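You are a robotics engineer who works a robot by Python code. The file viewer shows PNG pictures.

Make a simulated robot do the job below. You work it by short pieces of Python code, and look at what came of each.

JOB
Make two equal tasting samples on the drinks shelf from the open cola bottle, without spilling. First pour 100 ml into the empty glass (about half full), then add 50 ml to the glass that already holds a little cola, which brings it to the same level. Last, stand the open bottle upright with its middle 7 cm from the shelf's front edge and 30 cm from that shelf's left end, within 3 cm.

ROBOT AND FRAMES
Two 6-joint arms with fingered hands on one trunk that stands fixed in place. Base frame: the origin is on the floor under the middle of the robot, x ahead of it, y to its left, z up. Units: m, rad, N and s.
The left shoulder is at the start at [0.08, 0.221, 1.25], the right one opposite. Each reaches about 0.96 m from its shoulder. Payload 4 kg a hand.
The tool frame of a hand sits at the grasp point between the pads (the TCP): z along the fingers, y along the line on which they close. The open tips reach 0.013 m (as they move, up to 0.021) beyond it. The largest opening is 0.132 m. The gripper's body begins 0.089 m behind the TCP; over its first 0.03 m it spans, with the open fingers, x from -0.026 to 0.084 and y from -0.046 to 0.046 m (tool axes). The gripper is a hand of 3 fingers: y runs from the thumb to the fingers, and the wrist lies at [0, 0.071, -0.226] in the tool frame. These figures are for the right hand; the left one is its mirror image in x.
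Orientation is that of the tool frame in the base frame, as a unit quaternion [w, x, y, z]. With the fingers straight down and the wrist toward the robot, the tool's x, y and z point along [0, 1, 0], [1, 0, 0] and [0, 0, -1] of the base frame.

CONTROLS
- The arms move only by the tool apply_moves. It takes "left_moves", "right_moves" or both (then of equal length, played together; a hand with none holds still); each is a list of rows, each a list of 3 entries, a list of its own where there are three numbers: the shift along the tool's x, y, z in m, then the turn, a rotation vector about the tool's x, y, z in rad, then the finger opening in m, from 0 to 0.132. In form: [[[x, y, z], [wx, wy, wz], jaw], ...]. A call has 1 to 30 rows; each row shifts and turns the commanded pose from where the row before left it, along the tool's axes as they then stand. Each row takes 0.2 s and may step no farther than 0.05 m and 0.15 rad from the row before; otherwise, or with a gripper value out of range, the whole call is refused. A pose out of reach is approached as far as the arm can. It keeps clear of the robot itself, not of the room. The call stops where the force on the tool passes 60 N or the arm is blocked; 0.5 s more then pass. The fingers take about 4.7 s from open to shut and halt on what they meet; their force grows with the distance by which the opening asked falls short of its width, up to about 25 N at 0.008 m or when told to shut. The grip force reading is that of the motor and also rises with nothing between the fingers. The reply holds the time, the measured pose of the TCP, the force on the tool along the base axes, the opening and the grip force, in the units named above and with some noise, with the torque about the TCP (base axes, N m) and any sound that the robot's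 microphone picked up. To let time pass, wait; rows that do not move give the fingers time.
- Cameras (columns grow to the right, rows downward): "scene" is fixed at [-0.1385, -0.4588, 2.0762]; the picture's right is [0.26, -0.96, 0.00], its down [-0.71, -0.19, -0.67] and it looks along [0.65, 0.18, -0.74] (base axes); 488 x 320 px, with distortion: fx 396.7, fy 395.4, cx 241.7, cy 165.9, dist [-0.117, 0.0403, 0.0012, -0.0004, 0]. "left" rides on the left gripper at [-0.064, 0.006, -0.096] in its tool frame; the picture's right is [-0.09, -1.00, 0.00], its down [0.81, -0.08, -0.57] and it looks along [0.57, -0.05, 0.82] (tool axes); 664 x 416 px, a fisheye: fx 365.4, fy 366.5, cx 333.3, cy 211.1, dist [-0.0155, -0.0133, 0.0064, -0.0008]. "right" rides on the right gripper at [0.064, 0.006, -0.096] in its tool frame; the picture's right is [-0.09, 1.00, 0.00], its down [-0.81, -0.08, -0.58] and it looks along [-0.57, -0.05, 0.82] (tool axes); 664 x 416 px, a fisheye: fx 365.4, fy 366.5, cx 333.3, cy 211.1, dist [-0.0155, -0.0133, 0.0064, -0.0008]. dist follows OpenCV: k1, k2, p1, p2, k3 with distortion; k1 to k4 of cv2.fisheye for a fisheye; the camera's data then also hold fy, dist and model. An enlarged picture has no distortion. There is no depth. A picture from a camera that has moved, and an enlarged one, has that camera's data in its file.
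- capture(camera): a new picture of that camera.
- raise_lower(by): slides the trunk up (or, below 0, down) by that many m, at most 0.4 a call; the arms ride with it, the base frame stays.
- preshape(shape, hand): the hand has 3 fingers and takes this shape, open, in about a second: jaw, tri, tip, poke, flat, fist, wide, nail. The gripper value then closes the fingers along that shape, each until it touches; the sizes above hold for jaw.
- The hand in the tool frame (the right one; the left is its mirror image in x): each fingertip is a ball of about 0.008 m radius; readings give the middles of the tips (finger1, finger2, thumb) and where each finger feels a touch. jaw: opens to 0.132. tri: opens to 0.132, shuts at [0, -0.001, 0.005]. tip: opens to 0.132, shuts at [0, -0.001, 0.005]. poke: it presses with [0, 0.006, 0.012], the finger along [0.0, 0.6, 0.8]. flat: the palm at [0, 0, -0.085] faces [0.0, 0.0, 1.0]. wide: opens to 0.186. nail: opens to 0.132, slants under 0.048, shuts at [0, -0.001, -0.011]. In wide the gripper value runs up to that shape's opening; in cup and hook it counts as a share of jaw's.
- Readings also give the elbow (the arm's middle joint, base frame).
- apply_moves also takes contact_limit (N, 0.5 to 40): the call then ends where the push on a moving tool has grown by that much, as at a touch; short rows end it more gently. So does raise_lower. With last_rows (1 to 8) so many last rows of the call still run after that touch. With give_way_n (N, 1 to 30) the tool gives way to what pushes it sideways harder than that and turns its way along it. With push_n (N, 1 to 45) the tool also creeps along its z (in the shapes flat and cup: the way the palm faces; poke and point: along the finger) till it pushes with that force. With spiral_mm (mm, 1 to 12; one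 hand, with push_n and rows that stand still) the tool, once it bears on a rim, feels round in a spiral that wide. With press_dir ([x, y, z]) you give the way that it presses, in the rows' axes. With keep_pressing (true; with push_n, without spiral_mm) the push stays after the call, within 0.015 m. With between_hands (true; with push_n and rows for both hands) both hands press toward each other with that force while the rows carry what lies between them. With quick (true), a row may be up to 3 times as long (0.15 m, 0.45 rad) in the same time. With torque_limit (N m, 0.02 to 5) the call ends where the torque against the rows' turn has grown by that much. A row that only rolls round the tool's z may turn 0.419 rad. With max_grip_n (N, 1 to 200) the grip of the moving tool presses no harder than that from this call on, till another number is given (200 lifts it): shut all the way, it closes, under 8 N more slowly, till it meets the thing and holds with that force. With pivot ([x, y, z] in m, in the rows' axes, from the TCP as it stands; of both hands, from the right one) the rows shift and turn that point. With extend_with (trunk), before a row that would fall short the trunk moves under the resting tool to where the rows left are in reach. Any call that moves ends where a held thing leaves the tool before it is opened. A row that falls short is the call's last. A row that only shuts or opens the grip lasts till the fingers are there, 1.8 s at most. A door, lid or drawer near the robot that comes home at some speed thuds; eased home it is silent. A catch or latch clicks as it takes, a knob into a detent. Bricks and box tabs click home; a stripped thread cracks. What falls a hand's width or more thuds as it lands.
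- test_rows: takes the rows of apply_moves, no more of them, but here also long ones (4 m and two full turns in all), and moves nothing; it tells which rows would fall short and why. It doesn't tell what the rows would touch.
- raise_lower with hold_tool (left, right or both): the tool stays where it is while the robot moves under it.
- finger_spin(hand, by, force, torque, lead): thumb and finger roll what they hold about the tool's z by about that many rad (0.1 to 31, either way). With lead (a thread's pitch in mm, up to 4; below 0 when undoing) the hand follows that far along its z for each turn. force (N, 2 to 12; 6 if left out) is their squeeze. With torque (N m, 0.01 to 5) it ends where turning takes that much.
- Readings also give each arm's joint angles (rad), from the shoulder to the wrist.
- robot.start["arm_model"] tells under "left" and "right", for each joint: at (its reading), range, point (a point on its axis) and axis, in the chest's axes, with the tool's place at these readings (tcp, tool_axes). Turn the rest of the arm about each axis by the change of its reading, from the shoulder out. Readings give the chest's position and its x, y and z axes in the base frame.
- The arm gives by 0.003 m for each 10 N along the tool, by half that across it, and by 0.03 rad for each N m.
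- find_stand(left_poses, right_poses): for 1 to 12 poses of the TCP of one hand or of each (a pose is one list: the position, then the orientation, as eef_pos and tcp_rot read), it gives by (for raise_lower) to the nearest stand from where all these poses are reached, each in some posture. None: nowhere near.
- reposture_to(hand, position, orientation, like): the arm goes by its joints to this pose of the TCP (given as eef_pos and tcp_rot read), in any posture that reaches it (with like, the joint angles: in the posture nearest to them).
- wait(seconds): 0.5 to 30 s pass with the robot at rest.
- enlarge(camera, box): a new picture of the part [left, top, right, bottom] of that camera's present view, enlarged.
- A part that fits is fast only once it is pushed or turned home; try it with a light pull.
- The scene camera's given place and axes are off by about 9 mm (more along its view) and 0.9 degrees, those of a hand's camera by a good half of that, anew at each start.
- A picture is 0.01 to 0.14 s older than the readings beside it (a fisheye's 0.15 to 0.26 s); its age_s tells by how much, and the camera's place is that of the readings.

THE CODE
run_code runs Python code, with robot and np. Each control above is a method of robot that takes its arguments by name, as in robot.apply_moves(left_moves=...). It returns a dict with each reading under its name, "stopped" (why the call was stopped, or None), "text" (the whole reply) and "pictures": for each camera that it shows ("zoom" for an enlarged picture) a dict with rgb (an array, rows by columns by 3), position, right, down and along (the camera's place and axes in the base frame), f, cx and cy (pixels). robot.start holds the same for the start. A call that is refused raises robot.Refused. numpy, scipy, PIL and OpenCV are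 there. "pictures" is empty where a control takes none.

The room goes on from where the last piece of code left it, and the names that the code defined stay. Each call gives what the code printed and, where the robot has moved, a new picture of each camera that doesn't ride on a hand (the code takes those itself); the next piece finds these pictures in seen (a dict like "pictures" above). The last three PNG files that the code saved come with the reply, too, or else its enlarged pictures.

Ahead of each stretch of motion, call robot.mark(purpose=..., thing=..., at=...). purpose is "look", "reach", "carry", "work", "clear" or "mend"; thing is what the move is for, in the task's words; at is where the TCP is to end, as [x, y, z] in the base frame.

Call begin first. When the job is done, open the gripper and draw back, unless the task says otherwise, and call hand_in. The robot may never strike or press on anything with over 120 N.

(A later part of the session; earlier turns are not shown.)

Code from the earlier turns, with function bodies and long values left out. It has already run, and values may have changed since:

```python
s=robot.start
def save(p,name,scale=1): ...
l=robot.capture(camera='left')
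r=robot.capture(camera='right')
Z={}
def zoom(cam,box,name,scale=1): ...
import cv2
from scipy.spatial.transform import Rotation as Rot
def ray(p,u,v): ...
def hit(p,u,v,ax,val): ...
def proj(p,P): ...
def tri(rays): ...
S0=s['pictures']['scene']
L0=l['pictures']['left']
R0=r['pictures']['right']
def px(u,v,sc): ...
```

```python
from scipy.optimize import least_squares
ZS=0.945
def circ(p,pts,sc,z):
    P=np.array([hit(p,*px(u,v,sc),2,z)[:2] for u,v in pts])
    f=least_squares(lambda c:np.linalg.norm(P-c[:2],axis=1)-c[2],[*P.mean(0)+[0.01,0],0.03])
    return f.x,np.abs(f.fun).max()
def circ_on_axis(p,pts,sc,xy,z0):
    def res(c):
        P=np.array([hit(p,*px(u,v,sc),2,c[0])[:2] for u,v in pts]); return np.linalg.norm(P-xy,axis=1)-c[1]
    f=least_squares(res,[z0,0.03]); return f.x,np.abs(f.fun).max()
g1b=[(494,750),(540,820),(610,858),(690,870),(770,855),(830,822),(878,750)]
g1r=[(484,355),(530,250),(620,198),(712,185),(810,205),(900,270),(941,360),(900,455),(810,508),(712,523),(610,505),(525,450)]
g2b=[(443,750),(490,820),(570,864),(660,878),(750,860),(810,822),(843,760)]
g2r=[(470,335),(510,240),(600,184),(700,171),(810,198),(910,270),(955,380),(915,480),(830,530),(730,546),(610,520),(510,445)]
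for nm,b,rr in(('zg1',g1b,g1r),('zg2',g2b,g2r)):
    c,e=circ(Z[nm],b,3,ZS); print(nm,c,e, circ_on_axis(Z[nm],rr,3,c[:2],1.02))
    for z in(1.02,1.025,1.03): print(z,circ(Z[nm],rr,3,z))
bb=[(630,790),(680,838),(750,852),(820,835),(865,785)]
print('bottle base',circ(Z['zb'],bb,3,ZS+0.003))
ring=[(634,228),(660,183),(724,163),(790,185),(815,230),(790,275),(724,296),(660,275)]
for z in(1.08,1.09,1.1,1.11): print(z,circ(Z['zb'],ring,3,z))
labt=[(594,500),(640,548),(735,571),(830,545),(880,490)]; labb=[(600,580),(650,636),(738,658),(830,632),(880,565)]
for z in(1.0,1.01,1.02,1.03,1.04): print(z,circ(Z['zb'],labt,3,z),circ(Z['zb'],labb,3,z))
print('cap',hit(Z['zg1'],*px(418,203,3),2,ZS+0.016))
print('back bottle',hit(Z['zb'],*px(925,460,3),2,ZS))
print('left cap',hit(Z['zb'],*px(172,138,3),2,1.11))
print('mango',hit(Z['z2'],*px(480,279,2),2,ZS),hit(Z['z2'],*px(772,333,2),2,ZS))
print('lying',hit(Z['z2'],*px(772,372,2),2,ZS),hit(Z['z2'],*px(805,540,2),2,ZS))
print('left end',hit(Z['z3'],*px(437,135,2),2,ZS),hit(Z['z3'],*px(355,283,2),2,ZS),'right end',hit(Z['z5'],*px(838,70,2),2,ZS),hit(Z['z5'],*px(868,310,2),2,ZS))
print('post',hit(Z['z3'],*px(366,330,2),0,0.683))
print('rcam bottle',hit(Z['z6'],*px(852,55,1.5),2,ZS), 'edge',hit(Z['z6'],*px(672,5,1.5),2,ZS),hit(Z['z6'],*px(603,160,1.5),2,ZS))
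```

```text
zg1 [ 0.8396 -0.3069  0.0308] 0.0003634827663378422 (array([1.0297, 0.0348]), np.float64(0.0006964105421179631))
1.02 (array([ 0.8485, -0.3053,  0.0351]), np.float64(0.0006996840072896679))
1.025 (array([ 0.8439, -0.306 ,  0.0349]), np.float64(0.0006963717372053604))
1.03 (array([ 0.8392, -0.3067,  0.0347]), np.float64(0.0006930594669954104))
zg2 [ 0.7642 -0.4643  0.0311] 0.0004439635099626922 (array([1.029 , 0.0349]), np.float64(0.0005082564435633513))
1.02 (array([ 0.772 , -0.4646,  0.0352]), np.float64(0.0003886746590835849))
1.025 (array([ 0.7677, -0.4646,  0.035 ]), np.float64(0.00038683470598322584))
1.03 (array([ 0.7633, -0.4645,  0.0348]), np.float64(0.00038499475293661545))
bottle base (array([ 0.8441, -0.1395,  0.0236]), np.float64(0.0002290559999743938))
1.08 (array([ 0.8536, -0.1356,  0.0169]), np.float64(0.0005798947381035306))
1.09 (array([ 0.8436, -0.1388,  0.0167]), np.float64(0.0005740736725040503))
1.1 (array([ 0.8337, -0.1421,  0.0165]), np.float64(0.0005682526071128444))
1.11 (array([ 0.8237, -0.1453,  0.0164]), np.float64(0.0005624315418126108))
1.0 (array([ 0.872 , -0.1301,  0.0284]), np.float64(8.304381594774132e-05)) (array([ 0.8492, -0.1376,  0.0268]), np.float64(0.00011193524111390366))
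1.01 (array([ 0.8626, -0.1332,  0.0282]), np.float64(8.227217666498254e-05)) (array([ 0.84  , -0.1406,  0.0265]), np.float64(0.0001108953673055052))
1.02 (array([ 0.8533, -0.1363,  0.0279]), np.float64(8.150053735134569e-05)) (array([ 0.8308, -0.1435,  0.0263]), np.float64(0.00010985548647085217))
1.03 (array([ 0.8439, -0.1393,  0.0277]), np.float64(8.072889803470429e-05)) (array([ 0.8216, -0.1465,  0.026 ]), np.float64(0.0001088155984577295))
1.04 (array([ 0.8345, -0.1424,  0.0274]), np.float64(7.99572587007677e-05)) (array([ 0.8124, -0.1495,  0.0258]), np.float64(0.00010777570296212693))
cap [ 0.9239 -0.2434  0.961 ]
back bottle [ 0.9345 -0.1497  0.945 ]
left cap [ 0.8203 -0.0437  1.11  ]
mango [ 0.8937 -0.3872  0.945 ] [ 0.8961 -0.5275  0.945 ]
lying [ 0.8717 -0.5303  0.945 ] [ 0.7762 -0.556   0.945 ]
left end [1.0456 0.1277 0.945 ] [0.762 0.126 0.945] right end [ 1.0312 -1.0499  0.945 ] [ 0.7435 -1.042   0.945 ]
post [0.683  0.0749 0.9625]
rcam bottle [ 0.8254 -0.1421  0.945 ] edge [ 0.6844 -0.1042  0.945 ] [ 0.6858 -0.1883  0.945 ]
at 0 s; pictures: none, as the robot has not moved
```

```python
print('upper',hit(Z['z1'],*px(900,183,2),0,0.686),hit(Z['z1'],*px(900,243,2),0,0.686),hit(Z['z1'],*px(100,92,2),0,0.686))
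print('tag up',hit(Z['z5'],*px(504,63,2),0,0.684),hit(Z['z5'],*px(663,59,2),0,0.684))
AM=s['arm_model']['right']; CH=np.array(s['chest position']); CA=np.array(s['chest axes']).T
Q0=np.array(AM['at']); RNG=np.array(AM['range']); PT=np.array(AM['point']); AX=np.array(AM['axis'])
def fk(q,ch=None):
    ch=CH if ch is None else ch
    R=np.eye(3);t=np.zeros(3);pts=[]
    for i in range(7):
        pts.append(R@PT[i]+t)
        if i==2: continue
        Ri=Rot.from_rotvec(AX[i]/np.linalg.norm(AX[i])*(q[i]-Q0[i])).as_matrix()
        t=t+R@(PT[i]-Ri@PT[i]);R=R@Ri
    p=R@np.array(AM['tcp'])+t; Rt=R@np.array(AM['tool_axes']).T
    return CA@p+ch,CA@Rt,np.array(pts)@CA.T+ch
def q2R(q): return Rot.from_quat([q[1],q[2],q[3],q[0]]).as_matrix()
def R2q(R): q=Rot.from_matrix(R).as_quat(); return [q[3],q[0],q[1],q[2]]
print(fk(Q0)[:2],q2R(s['right_tcp_rot']))
IDX=[0,1,3,4,5,6]
def ik(p,R,q0,ch=None):
    def full(x): q=np.zeros(7);q[IDX]=x;return q
    def res(x):
        pp,RR,_=fk(full(x),ch); return np.r_[pp-p,0.3*Rot.from_matrix(RR@R.T).as_rotvec()]
    f=least_squares(res,np.array(q0)[IDX],method='lm'); return full(f.x),np.abs(f.fun).max()
def Rz(a): return Rot.from_euler('z',a,degrees=True).as_matrix()
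def Ry(a): return Rot.from_euler('y',a,degrees=True).as_matrix()
RTOP=np.array([[0,0,1],[0,-1,0],[1,0,0.]]).T; RBOT=np.array([[0,0,-1],[0,1,0],[1,0,0.]]).T
B=np.array([0.845,-0.140]);G1=np.array([0.840,-0.307]);G2=np.array([0.764,-0.464])
def pour_pose(Rup,az,th,lip,hg=0.073,H=0.16,rl=0.0125):
    d=np.array([np.cos(np.radians(az)),np.sin(np.radians(az)),0]); ax=np.cross([0,0,1],d)
    T=Rot.from_rotvec(ax*np.radians(th)).as_matrix()
    return lip-T@(np.array([0,0,H-hg])+rl*d),T@Rup
for name,Rb,pitch,seeds in(('top',RTOP,0,[[0,.55,0,1.3,-1.57,-.7,0],[0,.55,0,1.3,1.57,.7,3.1]]),('top',RTOP,10,[[0,.55,0,1.3,-1.57,-.7,0],[0,.55,0,1.3,1.57,.7,3.1]]),('bot',RBOT,20,[[0,.55,0,1.3,1.57,-.7,0]])):
  for sd in seeds:
    q,e=ik(np.r_[B,ZS+0.073],Rz(10)@Ry(pitch)@Rb,sd); print(name,pitch,'grasp',np.degrees(q).round(),round(e,4),fk(q)[2][5])
    for G,yaw,az in((G2,10,-60),(G1,15,-55)) if name=='top' else ((G2,10,-80),(G1,0,-90)):
        qq=q
        for th in(0,30,60,75,90):
            p,R=pour_pose(Rz(yaw)@Ry(pitch)@Rb,az,th,np.r_[G,1.05+0.1*(1-th/90)**2]); qq,e=ik(p,R,qq); print('   ',G,th,np.degrees(qq).round(),round(e,4),'tcp',p,'wrist',fk(qq)[2][5])
```

```text
upper [ 0.686  -0.3789  1.3218] [ 0.686  -0.3816  1.2934] [ 0.686  -0.0786  1.2951]
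tag up [ 0.684  -0.6625  1.2241] [ 0.684  -0.7649  1.2595]
(array([ 0.2548, -0.221 ,  1.3051]), array([[ 0.0006,  1.    ,  0.002 ],
       [ 1.    , -0.0006,  0.0003],
       [ 0.0003,  0.002 , -1.    ]])) [[ 0.      1.     -0.0014]
 [ 1.      0.      0.0014]
 [ 0.0014 -0.0014 -1.    ]]
top 0 grasp [   3.   30.    0.   79. -284.  -55.   23.] 0.0 [ 0.635  -0.2488  1.018 ]
    [ 0.764 -0.464] 0 [  36.   36.    0.   77. -271.  -86.   23.] 0.0 tcp [ 0.7578 -0.4532  1.063 ] wrist [ 0.5478 -0.562   1.063 ]
    [ 0.764 -0.464] 30 [  34.   28.    0.   84. -264.  -79.   49.] 0.0 tcp [ 0.7368 -0.417   1.0254] wrist [ 0.5276 -0.527   1.0308]
    [ 0.764 -0.464] 60 [  33.   25.    0.   90. -260.  -68.   79.] 0.0 tcp [ 0.7232 -0.3933  1.0284] wrist [ 0.516  -0.5068  1.0378]
    [ 0.764 -0.464] 75 [  33.   26.    0.   92. -261.  -63.   96.] 0.0 tcp [ 0.7204 -0.3884  1.0423] wrist [ 0.5144 -0.5042  1.0528]
    [ 0.764 -0.464] 90 [  33.   27.    0.   93. -264.  -58.  114.] 0.0 tcp [ 0.7205 -0.3887  1.0625] wrist [ 0.516  -0.5069  1.0733]
    [ 0.84  -0.307] 0 [  20.   37.    0.   74. -275.  -76.   22.] 0.0 tcp [ 0.8328 -0.2968  1.063 ] wrist [ 0.6332 -0.4235  1.063 ]
    [ 0.84  -0.307] 30 [  18.   31.    0.   80. -267.  -68.   47.] 0.0 tcp [ 0.8088 -0.2625  1.0254] wrist [ 0.61   -0.3904  1.0308]
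    [ 0.84  -0.307] 60 [  16.   28.    0.   85. -264.  -58.   76.] 0.0 tcp [ 0.7932 -0.2402  1.0284] wrist [ 0.5966 -0.3713  1.0378]
    [ 0.84  -0.307] 75 [  16.   28.    0.   87. -265.  -52.   92.] 0.0 tcp [ 0.7899 -0.2355  1.0423] wrist [ 0.5949 -0.3688  1.0528]
    [ 0.84  -0.307] 90 [  16.   30.    0.   89. -268.  -47.  111.] 0.0 tcp [ 0.7901 -0.2357  1.0625] wrist [ 0.5966 -0.3713  1.0733]
top 0 grasp [   3.   30.    0.   79. -104.   55.  203.] 0.0 [ 0.6349 -0.2487  1.018 ]
    [ 0.764 -0.464] 0 [ 36.  36.   0.  77. -91.  86. 203.] 0.0 tcp [ 0.7578 -0.4532  1.063 ] wrist [ 0.5477 -0.5619  1.063 ]
    [ 0.764 -0.464] 30 [ 34.  28.   0.  84. -84.  79. 229.] 0.0 tcp [ 0.7368 -0.417   1.0254] wrist [ 0.5275 -0.5269  1.0308]
    [ 0.764 -0.464] 60 [ 33.  25.   0.  90. -80.  68. 259.] 0.0 tcp [ 0.7232 -0.3933  1.0284] wrist [ 0.5158 -0.5067  1.0378]
    [ 0.764 -0.464] 75 [ 33.  26.   0.  92. -81.  63. 276.] 0.0 tcp [ 0.7204 -0.3884  1.0423] wrist [ 0.5143 -0.5041  1.0528]
    [ 0.764 -0.464] 90 [ 33.  27.   0.  93. -84.  58. 294.] 0.0 tcp [ 0.7205 -0.3887  1.0625] wrist [ 0.5159 -0.5067  1.0733]
    [ 0.84  -0.307] 0 [ 20.  37.   0.  74. -96.  76. 202.] 0.0 tcp [ 0.8328 -0.2968  1.063 ] wrist [ 0.633  -0.4234  1.063 ]
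    [ 0.84  -0.307] 30 [ 18.  30.   0.  80. -87.  68. 227.] 0.0 tcp [ 0.8088 -0.2625  1.0254] wrist [ 0.6099 -0.3903  1.0308]
    [ 0.84  -0.307] 60 [ 16.  28.   0.  86. -84.  58. 256.] 0.0 tcp [ 0.7932 -0.2402  1.0284] wrist [ 0.5965 -0.3712  1.0378]
    [ 0.84  -0.307] 75 [ 16.  28.   0.  88. -85.  52. 272.] 0.0 tcp [ 0.7899 -0.2355  1.0423] wrist [ 0.5948 -0.3687  1.0528]
    [ 0.84  -0.307] 90 [ 16.  30.   0.  89. -88.  47. 291.] 0.0 tcp [ 0.7901 -0.2357  1.0625] wrist [ 0.5965 -0.3712  1.0733]
top 10 grasp [   3.   32.    0.   82. -295.  -61.   40.] 0.0 [ 0.6384 -0.2482  1.0572]
    [ 0.764 -0.464] 0 [  36.   38.    0.   80. -278.  -90.   34.] 0.0 tcp [ 0.7578 -0.4532  1.063 ] wrist [ 0.5512 -0.5614  1.1022]
    [ 0.764 -0.464] 30 [  35.   33.    0.   82. -268.  -85.   59.] 0.0 tcp [ 0.7368 -0.417   1.0254] wrist [ 0.5407 -0.5433  1.0641]
    [ 0.764 -0.464] 60 [  35.   31.    0.   83. -261.  -77.   86.] 0.0 tcp [ 0.7232 -0.3933  1.0284] wrist [ 0.536  -0.5351  1.0564]
    [ 0.764 -0.464] 75 [  35.   32.    0.   84. -259.  -72.  100.] 0.0 tcp [ 0.7204 -0.3884  1.0423] wrist [ 0.5363 -0.5356  1.0618]
    [ 0.764 -0.464] 90 [  35.   33.    0.   83. -258.  -66.  114.] 0.0 tcp [ 0.7205 -0.3887  1.0625] wrist [ 0.5384 -0.5392  1.0721]
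    [ 0.84  -0.307] 0 [  20.   40.    0.   77. -283.  -80.   35.] 0.0 tcp [ 0.8328 -0.2968  1.063 ] wrist [ 0.6365 -0.4226  1.1022]
    [ 0.84  -0.307] 30 [  19.   35.    0.   78. -273.  -75.   58.] 0.0 tcp [ 0.8088 -0.2625  1.0254] wrist [ 0.6245 -0.4054  1.0641]
    [ 0.84  -0.307] 60 [  18.   33.    0.   80. -265.  -67.   83.] 0.0 tcp [ 0.7932 -0.2402  1.0284] wrist [ 0.6191 -0.3977  1.0564]
    [ 0.84  -0.307] 75 [  18.   34.    0.   80. -262.  -62.   96.] 0.0 tcp [ 0.7899 -0.2355  1.0423] wrist [ 0.6194 -0.3982  1.0618]
    [ 0.84  -0.307] 90 [  18.   35.    0.   80. -261.  -57.  111.] 0.0 tcp [ 0.7901 -0.2357  1.0625] wrist [ 0.6218 -0.4016  1.0721]
top 10 grasp [   3.   32.    0.   82. -115.   61.  220.] 0.0 [ 0.6383 -0.2481  1.0572]
    [ 0.764 -0.464] 0 [ 36.  38.   0.  80. -98.  90. 214.] 0.0 tcp [ 0.7578 -0.4532  1.063 ] wrist [ 0.551  -0.5613  1.1022]
    [ 0.764 -0.464] 30 [ 35.  33.   0.  82. -88.  85. 239.] 0.0 tcp [ 0.7368 -0.417   1.0254] wrist [ 0.5406 -0.5432  1.0641]
    [ 0.764 -0.464] 60 [ 35.  31.   0.  83. -81.  77. 266.] 0.0 tcp [ 0.7232 -0.3933  1.0284] wrist [ 0.5359 -0.535   1.0564]
    [ 0.764 -0.464] 75 [ 35.  32.   0.  84. -79.  72. 280.] 0.0 tcp [ 0.7204 -0.3884  1.0423] wrist [ 0.5362 -0.5355  1.0618]
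    [ 0.764 -0.464] 90 [ 35.  33.   0.  84. -78.  66. 294.] 0.0 tcp [ 0.7205 -0.3887  1.0625] wrist [ 0.5382 -0.5391  1.0722]
    [ 0.84  -0.307] 0 [  20.   40.    0.   77. -103.   80.  215.] 0.0 tcp [ 0.8328 -0.2968  1.063 ] wrist [ 0.6363 -0.4225  1.1022]
    [ 0.84  -0.307] 30 [ 19.  35.   0.  78. -93.  75. 238.] 0.0 tcp [ 0.8088 -0.2625  1.0254] wrist [ 0.6243 -0.4053  1.0642]
    [ 0.84  -0.307] 60 [ 18.  33.   0.  80. -85.  67. 263.] 0.0 tcp [ 0.7932 -0.2402  1.0284] wrist [ 0.6189 -0.3976  1.0564]
    [ 0.84  -0.307] 75 [ 18.  34.   0.  80. -82.  62. 276.] 0.0 tcp [ 0.7899 -0.2355  1.0423] wrist [ 0.6193 -0.3981  1.0618]
    [ 0.84  -0.307] 90 [ 18.  35.   0.  80. -81.  57. 291.] 0.0 tcp [ 0.7901 -0.2357  1.0625] wrist [ 0.6216 -0.4015  1.0722]
bot 20 grasp [-12.  34.   0.  86. 311. -61. -60.] 0.0 [ 0.6239 -0.1073  1.0953]
    [ 0.764 -0.464] 0 [ 23.  30.   0. 101. 350. -57. -96.] 0.0 tcp [ 0.7618 -0.4517  1.063 ] wrist [ 0.5407 -0.419   1.1403]
    [ 0.764 -0.464] 30 [ 24.  29.   0. 100. 363. -72. -79.] 0.0 tcp [ 0.7546 -0.4105  1.0254] wrist [ 0.5418 -0.4252  1.1276]
    [ 0.764 -0.464] 60 [ 26.  31.   0.  97. 381. -85. -63.] 0.0 tcp [ 0.7498 -0.3836  1.0284] wrist [ 0.5465 -0.4516  1.1282]
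    [ 0.764 -0.464] 75 [ 28.  33.   0.  94. 391. -90. -54.] 0.0 tcp [ 0.7488 -0.3781  1.0423] wrist [ 0.5498 -0.4704  1.1306]
    [ 0.764 -0.464] 90 [ 30.  35.   0.  91. 402. -94. -45.] 0.0 tcp [ 0.7489 -0.3783  1.0625] wrist [ 0.5535 -0.4912  1.1331]
    [ 0.84  -0.307] 0 [  0.  36.   0.  91. 315. -65. -67.] 0.0 tcp [ 0.84   -0.2945  1.063 ] wrist [ 0.6279 -0.2239  1.1403]
    [ 0.84  -0.307] 30 [  1.  35.   0.  90. 334. -73. -52.] 0.0 tcp [ 0.84   -0.2527  1.0254] wrist [ 0.6279 -0.2301  1.1276]
    [ 0.84  -0.307] 60 [  4.  35.   0.  90. 357. -78. -37.] 0.0 tcp [ 0.84   -0.2254  1.0284] wrist [ 0.6279 -0.257   1.1282]
    [ 0.84  -0.307] 75 [  6.  35.   0.  89. 369. -79. -30.] 0.0 tcp [ 0.84   -0.2197  1.0423] wrist [ 0.6279 -0.2761  1.1306]
    [ 0.84  -0.307] 90 [  8.  36.   0.  89. 381. -79. -23.] 0.0 tcp [ 0.84   -0.22    1.0625] wrist [ 0.628  -0.2972  1.1332]
at 0 s; pictures: none, as the robot has not moved
```

```python
from scipy.optimize import minimize
def ortho(R): return Rot.from_matrix(R).as_matrix()
pA=np.array([0.60,-0.205,1.075]); RA=Rz(0)@Ry(6)@RTOP
qA,e=ik(pA,RA,np.radians([3,30,0,110,-104,55,-157])); print(np.degrees(qA),e,fk(qA)[2])
for yaw,pitch in((15,0),(15,4),(10,4)):
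    qG,e=ik(np.r_[B,ZS+0.07],Rz(yaw)@Ry(pitch)@RTOP,qA); print(np.degrees(qG),e)
def show(qs):
    tot=0;L=0;prev=None
    for q in qs:
        p,R,pts=fk(q)
        if prev is not None: tot+=Rot.from_matrix(R@prev[1].T).magnitude();L+=np.linalg.norm(p-prev[0])
        prev=(p,R); print(np.degrees(q[IDX]).round(),'tcp',p.round(3),'z',R[:,2].round(2),'wr',pts[5].round(3),'el',pts[3].round(2))
    print('rot',np.degrees(tot),'len',L)
show([Q0+(qA-Q0)*t for t in np.linspace(0,1,11)])
```

```text
[  10.5613    0.1782    0.      136.6921 -123.7355   68.1015 -120.9198] 4.440892098500626e-16 [[ 0.0799 -0.2204  1.3535]
 [ 0.08   -0.2204  1.2499]
 [ 0.0803 -0.2205  1.1374]
 [ 0.1184 -0.2275  0.8749]
 [ 0.2192 -0.2464  0.9289]
 [ 0.3755 -0.2756  1.0986]
 [ 0.4289 -0.2306  1.093 ]]
[   4.6613   31.6502    0.       75.5033  -99.793    61.1518 -160.3302] 1.6504023926686686e-16
[   4.6423   32.2854    0.       77.1109 -104.1662   62.7958 -153.7653] 3.3306690738754696e-16
[   2.8951   30.447     0.       80.1993 -108.1978   57.0532 -150.3394] 1.597657592509165e-16
[  0.  78. 130.   0. 112.  -0.] tcp [ 0.255 -0.221  1.305] z [ 0.  0. -1.] wr [ 0.325 -0.221  1.531] el [ 0.46 -0.22  1.21]
[  1.  71. 131. -12. 107. -12.] tcp [ 0.251 -0.166  1.291] z [-0.16  0.25 -0.95] wr [ 0.357 -0.226  1.494] el [ 0.45 -0.23  1.16]
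[  2.  63. 131. -25. 103. -24.] tcp [ 0.264 -0.112  1.288] z [-0.23  0.51 -0.83] wr [ 0.384 -0.232  1.453] el [ 0.43 -0.23  1.11]
[  3.  55. 132. -37.  99. -36.] tcp [ 0.297 -0.066  1.29 ] z [-0.19  0.73 -0.66] wr [ 0.404 -0.239  1.41 ] el [ 0.41 -0.24  1.07]
[  4.  47. 133. -49.  94. -48.] tcp [ 0.347 -0.034  1.289] z [-0.05  0.88 -0.48] wr [ 0.419 -0.246  1.365] el [ 0.38 -0.24  1.02]
[  5.  39. 133. -62.  90. -61.] tcp [ 0.41  -0.02   1.279] z [ 0.18  0.93 -0.33] wr [ 0.427 -0.253  1.318] el [ 0.35 -0.25  0.98]
[  6.  32. 134. -74.  85. -73.] tcp [ 0.475 -0.028  1.256] z [ 0.43  0.87 -0.22] wr [ 0.428 -0.26   1.272] el [ 0.31 -0.25  0.95]
[  7.  24. 135. -87.  81. -85.] tcp [ 0.533 -0.056  1.22 ] z [ 0.67  0.72 -0.16] wr [ 0.424 -0.265  1.226] el [ 0.26 -0.24  0.92]
[  8.  16. 135. -99.  77. -97.] tcp [ 0.576 -0.099  1.175] z [ 0.85  0.5  -0.14] wr [ 0.413 -0.27   1.181] el [ 0.22 -0.24  0.9 ]
[  10.    8.  136. -111.   72. -109.] tcp [ 0.599 -0.151  1.125] z [ 0.96  0.24 -0.13] wr [ 0.397 -0.274  1.138] el [ 0.17 -0.24  0.88]
[  11.    0.  137. -124.   68. -121.] tcp [ 0.6   -0.205  1.075] z [ 0.99  0.   -0.1 ] wr [ 0.375 -0.276  1.099] el [ 0.12 -0.23  0.87]
rot 171.41149633512998 len 0.6618540461467183
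at 0 s; pictures: none, as the robot has not moved
```

```python
pA=np.array([0.645,-0.195,1.075]); RA=Rz(2)@Ry(3)@RTOP
qA,e=ik(pA,RA,qA); print(np.degrees(qA))
def jpath(c,n):
    t=np.linspace(0,1,n)[:,None]; C=np.zeros((2,7));C[:,IDX]=c.reshape(2,6)
    return Q0+(qA-Q0)*t+np.sin(np.pi*t)*C[0]+np.sin(2*np.pi*t)*C[1]
def res(c):
    qs=jpath(c,13);F=[fk(q) for q in qs];out=[]
    for a,b in zip(F,F[1:]):
        out+=list(b[0]-a[0])+list(0.25*Rot.from_matrix(b[1]@a[1].T).as_rotvec())
    out+=list(0.1*np.diff(qs,axis=0).ravel())
    out+=list(5*np.maximum(0,qs[:,IDX]-(RNG[IDX,1]-0.06)).ravel())+list(5*np.maximum(0,qs[:,3]-2.42))
    return np.array(out)
f=least_squares(res,np.zeros(12)); cA=f.x; show(jpath(cA,11))
```

```text
[   8.7903    5.1486    0.      128.1838 -120.8212   64.4383 -126.7736]
[  0.  78. 130.   0. 112.  -0.] tcp [ 0.255 -0.221  1.305] z [ 0.  0. -1.] wr [ 0.325 -0.221  1.531] el [ 0.46 -0.22  1.21]
[ 10.  75. 132. -10. 111. -11.] tcp [ 0.263 -0.206  1.292] z [ 0.01  0.21 -0.98] wr [ 0.329 -0.265  1.511] el [ 0.45 -0.29  1.19]
[ 19.  70. 134. -21. 111. -23.] tcp [ 0.289 -0.193  1.282] z [ 0.11  0.4  -0.91] wr [ 0.33  -0.307  1.485] el [ 0.43 -0.34  1.16]
[ 26.  63. 135. -33. 111. -36.] tcp [ 0.333 -0.185  1.272] z [ 0.27  0.54 -0.8 ] wr [ 0.333 -0.341  1.449] el [ 0.4  -0.37  1.11]
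[ 29.  54. 137. -46. 112. -51.] tcp [ 0.386 -0.185  1.257] z [ 0.45  0.61 -0.65] wr [ 0.34  -0.366  1.402] el [ 0.36 -0.38  1.06]
[ 30.  43. 138. -61. 111. -66.] tcp [ 0.439 -0.189  1.234] z [ 0.61  0.61 -0.51] wr [ 0.351 -0.377  1.347] el [ 0.33 -0.36  1.  ]
[ 28.  33. 139. -75. 108. -80.] tcp [ 0.488 -0.191  1.204] z [ 0.73  0.56 -0.39] wr [ 0.365 -0.374  1.288] el [ 0.29 -0.33  0.96]
[ 25.  23. 138. -88. 101. -94.] tcp [ 0.533 -0.19   1.17 ] z [ 0.83  0.47 -0.3 ] wr [ 0.38  -0.359  1.232] el [ 0.25 -0.3   0.92]
[  20.   16.  136. -101.   92. -106.] tcp [ 0.576 -0.189  1.137] z [ 0.91  0.36 -0.22] wr [ 0.396 -0.335  1.181] el [ 0.21 -0.27  0.9 ]
[  15.   10.  132. -111.   79. -117.] tcp [ 0.616 -0.191  1.106] z [ 0.97  0.21 -0.14] wr [ 0.411 -0.306  1.133] el [ 0.18 -0.25  0.89]
[   9.    5.  128. -121.   64. -127.] tcp [ 0.645 -0.195  1.075] z [ 1.    0.03 -0.05] wr [ 0.422 -0.273  1.087] el [ 0.15 -0.23  0.88]
rot 128.78828079757605 len 0.47248042427671677
at 0 s; pictures: none, as the robot has not moved
```

```python
CMD=[np.array(s['right_eef_pos']),q2R(s['right_tcp_rot'])]
def mkrows(poses,jaws,start=None):
    p,R=CMD if start is None else start; rows=[]
    if np.isscalar(jaws): jaws=[jaws]*len(poses)
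    for (pp,RR),j in zip(poses,jaws):
        RR=ortho(RR)
        rows.append([[float(x) for x in R.T@(pp-p)],[float(x) for x in Rot.from_matrix(R.T@RR).as_rotvec()],float(j)]); p,R=pp,RR
    return rows
def stat(rows): return max(np.linalg.norm(r[0]) for r in rows),max(np.linalg.norm(r[1]) for r in rows)
def ease(t): return t*t*(3-2*t)
def rep(r):
    print({k:v for k,v in r.items() if (k.startswith('right') or k in('stopped','time','chest position') or k not in s) and k not in('text','pictures')})
    p=np.array(r['right_eef_pos']);R=q2R(r['right_tcp_rot'])
    print('err',p-CMD[0],np.degrees(Rot.from_matrix(R@CMD[1].T).as_rotvec()),'q',np.degrees(r['right_joint angles']).round())
def go(poses,jaws,**kw):
    global LAST
    rows=mkrows(poses,jaws); r=robot.apply_moves(right_moves=rows,**kw); LAST=r
    if r['stopped']: CMD[:]=[np.array(r['right_eef_pos']),q2R(r['right_tcp_rot'])]
    else: CMD[:]=[np.array(poses[-1][0]),ortho(poses[-1][1])]
    rep(r); return r
n=26; C=np.zeros((2,7));C[:,IDX]=cA.reshape(2,6); off=CMD[0]-fk(Q0)[0]
posesA=[]
for t in ease(np.arange(1,n+1)/n):
    q=Q0+(qA-Q0)*t+np.sin(np.pi*t)*C[0]+np.sin(2*np.pi*t)*C[1]; p,R,_=fk(q); posesA.append((p+off*(1-t),R))
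jawsA=np.r_[np.linspace(0.128,0.084,12),[0.084]*(n-12)]
rows=mkrows(posesA,jawsA); print(stat(rows)); print(robot.test_rows(right_moves=rows)['text'])
print(proj(S0,[pA,pA+RA@[0.064,0,-0.096],[0.686,0.125,ZS],[*B,ZS]]))
```

```text
(np.float64(0.03342741926734403), np.float64(0.1455233464184276))
every row is in reach
right fingertips at the last pose, as now bent (base frame): [[0.652, -0.269, 1.086], [0.651, -0.269, 1.063], [0.646, -0.12, 1.074]]
[[226.79   186.2588]
 [218.3034 194.8206]
 [149.0348 182.7781]
 [228.9469 166.2648]]
at 0 s; pictures: scene
```

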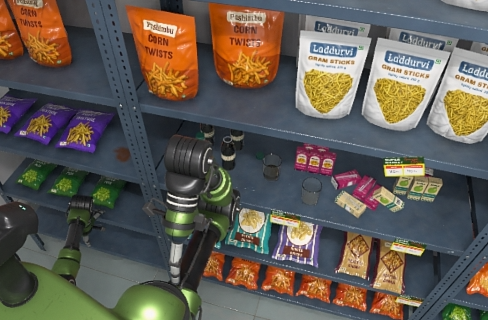

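```python
robot.mark(purpose='reach',thing='open cola bottle',at=[0.845,-0.14,1.015])
r=go(posesA,jawsA); print(r['text'])
R1=robot.capture(camera='right')['pictures']['right']; save(R1,'r.png',2); rA=r
S1=robot.capture(camera='scene')['pictures']['scene']
zoom('scene',[140,120,340,250],'z7',3)
```

```text
{'stopped': None, 'time': 6.2, 'right_eef_pos': [0.644, -0.194, 1.0737], 'right_tcp_rot': [-0.01, 0.724, 0.013, 0.689], 'right_force': [-0.2, -0.2, -0.7], 'right_torque': [-0.03, 0.01, -0.01], 'right_opening': 0.0849, 'right_grip_force': 0.1, 'right_shape': 'jaw', 'right_fingertips': [[0.0119, 0.0491, 0.0051], [-0.0117, 0.0491, 0.0049], [0.0004, -0.0514, 0.0062]], 'right_joint angles': [0.155, 0.08, 0.0, 2.244, -2.107, 1.124, -2.22], 'right_elbow': [0.1466, -0.2327, 0.8777], "right joints allow a turn about the tool's z of": [1.222, -1.222], 'chest position': [0.0025, 0.0006, 1.2495]}
err [-0.001   0.001  -0.0013] [-0.1914 -0.1655 -0.1298] q [   9.    5.    0.  129. -121.   64. -127.]
time: 6.2
left_eef_pos: [0.5741, 0.3996, 0.6619]
left_tcp_rot: [0.104, 0.684, 0.686, 0.225]
left_force: [-0.1, 0.4, 0.1]
left_torque: [-0.01, 0.02, 0.01]
left_opening: 0.1321
left_grip_force: 0.0
left_shape: jaw
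left_fingertips: [[-0.0123, 0.0738, 0.0054], [0.0128, 0.0747, 0.0052], [0.0, -0.0746, 0.0045]]
left_joint angles: [0.3, 0.253, 0.0, 1.421, -0.222, -1.845, -0.283]
left_elbow: [0.2049, 0.2588, 0.8966]
right_eef_pos: [0.644, -0.194, 1.0737]
right_tcp_rot: [-0.01, 0.724, 0.013, 0.689]
right_force: [-0.2, -0.2, -0.7]
right_torque: [-0.03, 0.01, -0.01]
right_opening: 0.0849
right_grip_force: 0.1
right_shape: jaw
right_fingertips: [[0.0119, 0.0491, 0.0051], [-0.0117, 0.0491, 0.0049], [0.0004, -0.0514, 0.0062]]
right_joint angles: [0.155, 0.08, 0.0, 2.244, -2.107, 1.124, -2.22]
right_elbow: [0.1466, -0.2327, 0.8777]
right joints allow a turn about the tool's z of: [1.222, -1.222]
trunk travel left (down, up): [-0.502, 0.338]
chest position: [0.0025, 0.0006, 1.2495]
chest axes: [[1.0, 0.0, -0.0023], [0.0, 1.0, -0.0003], [0.0023, 0.0003, 1.0]]
z7 {'position': array([-0.1385, -0.4588,  2.0762]), 'right': array([ 0.2627, -0.9649,  0.    ]), 'down': array([-0.712 , -0.1938, -0.6749]), 'along': array([ 0.6512,  0.1773, -0.7379]), 'f': 956.2, 'cx': 248.0, 'cy': 113.6, 'age_s': 0.101, 'rgb': (321, 488, 3)}
at 6 s; pictures: scene, r.png, z7.png
```

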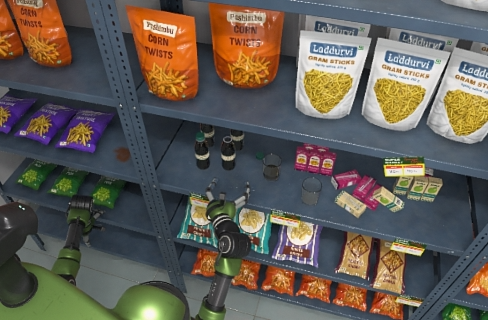

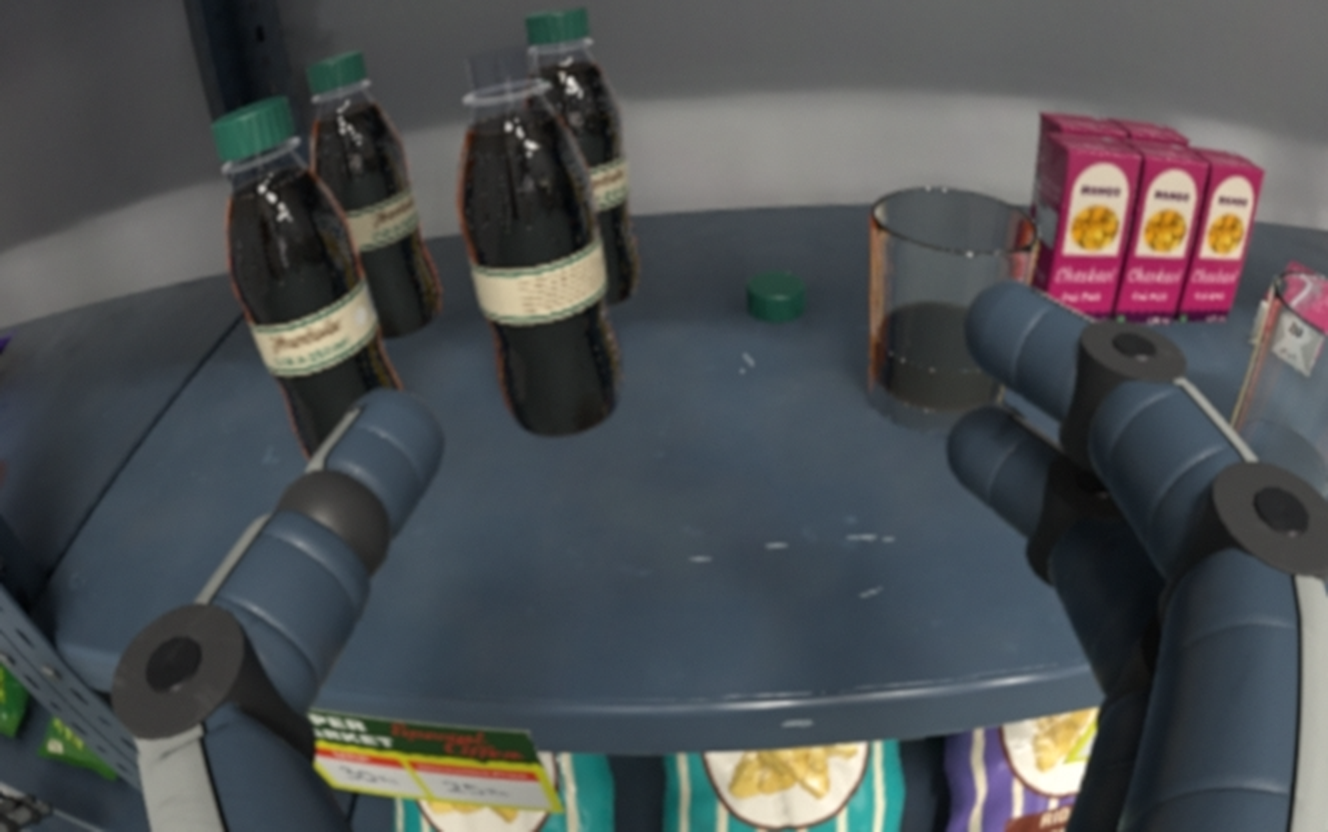

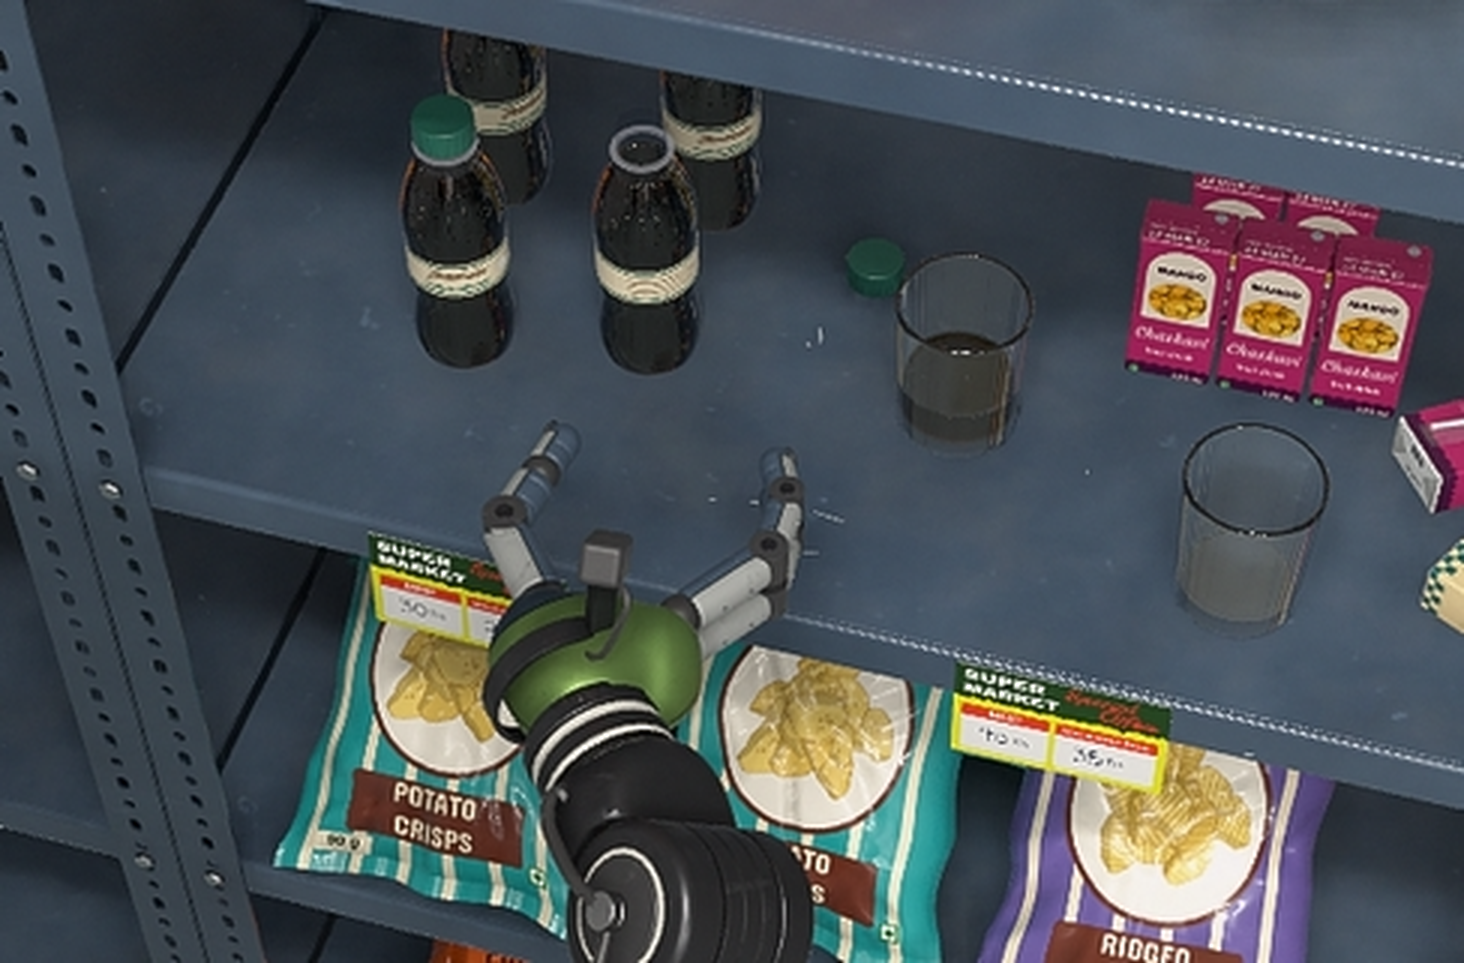

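```python
zoom('right',[200,15,340,230],'rb',2)
zoom('right',[360,80,540,225],'rg',2)
zoom('scene',[200,160,268,210],'sf',3)
```

```text
rb {'position': array([ 0.5504, -0.2045,  1.1412]), 'right': array([ 0.0299, -0.9956, -0.0885]), 'down': array([-0.618 ,  0.0512, -0.7844]), 'along': array([ 0.7856,  0.0782, -0.6139]), 'f': 967.6, 'cx': 530.5, 'cy': 611.6, 'age_s': 0.229, 'rgb': (664, 664, 3)}
rg {'position': array([ 0.5504, -0.2045,  1.1412]), 'right': array([ 0.0299, -0.9956, -0.0885]), 'down': array([-0.618 ,  0.0512, -0.7844]), 'along': array([ 0.7856,  0.0782, -0.6139]), 'f': 1099.3, 'cx': -80.7, 'cy': 543.5, 'age_s': 0.229, 'rgb': (664, 664, 3)}
sf {'position': array([-0.1385, -0.4588,  2.0762]), 'right': array([ 0.2627, -0.9649,  0.    ]), 'down': array([-0.712 , -0.1938, -0.6749]), 'along': array([ 0.6512,  0.1773, -0.7379]), 'f': 2534.1, 'cx': 293.3, 'cy': 37.9, 'age_s': 0.101, 'rgb': (321, 488, 3)}
at 6 s; pictures: rb.png, rg.png, sf.png
```

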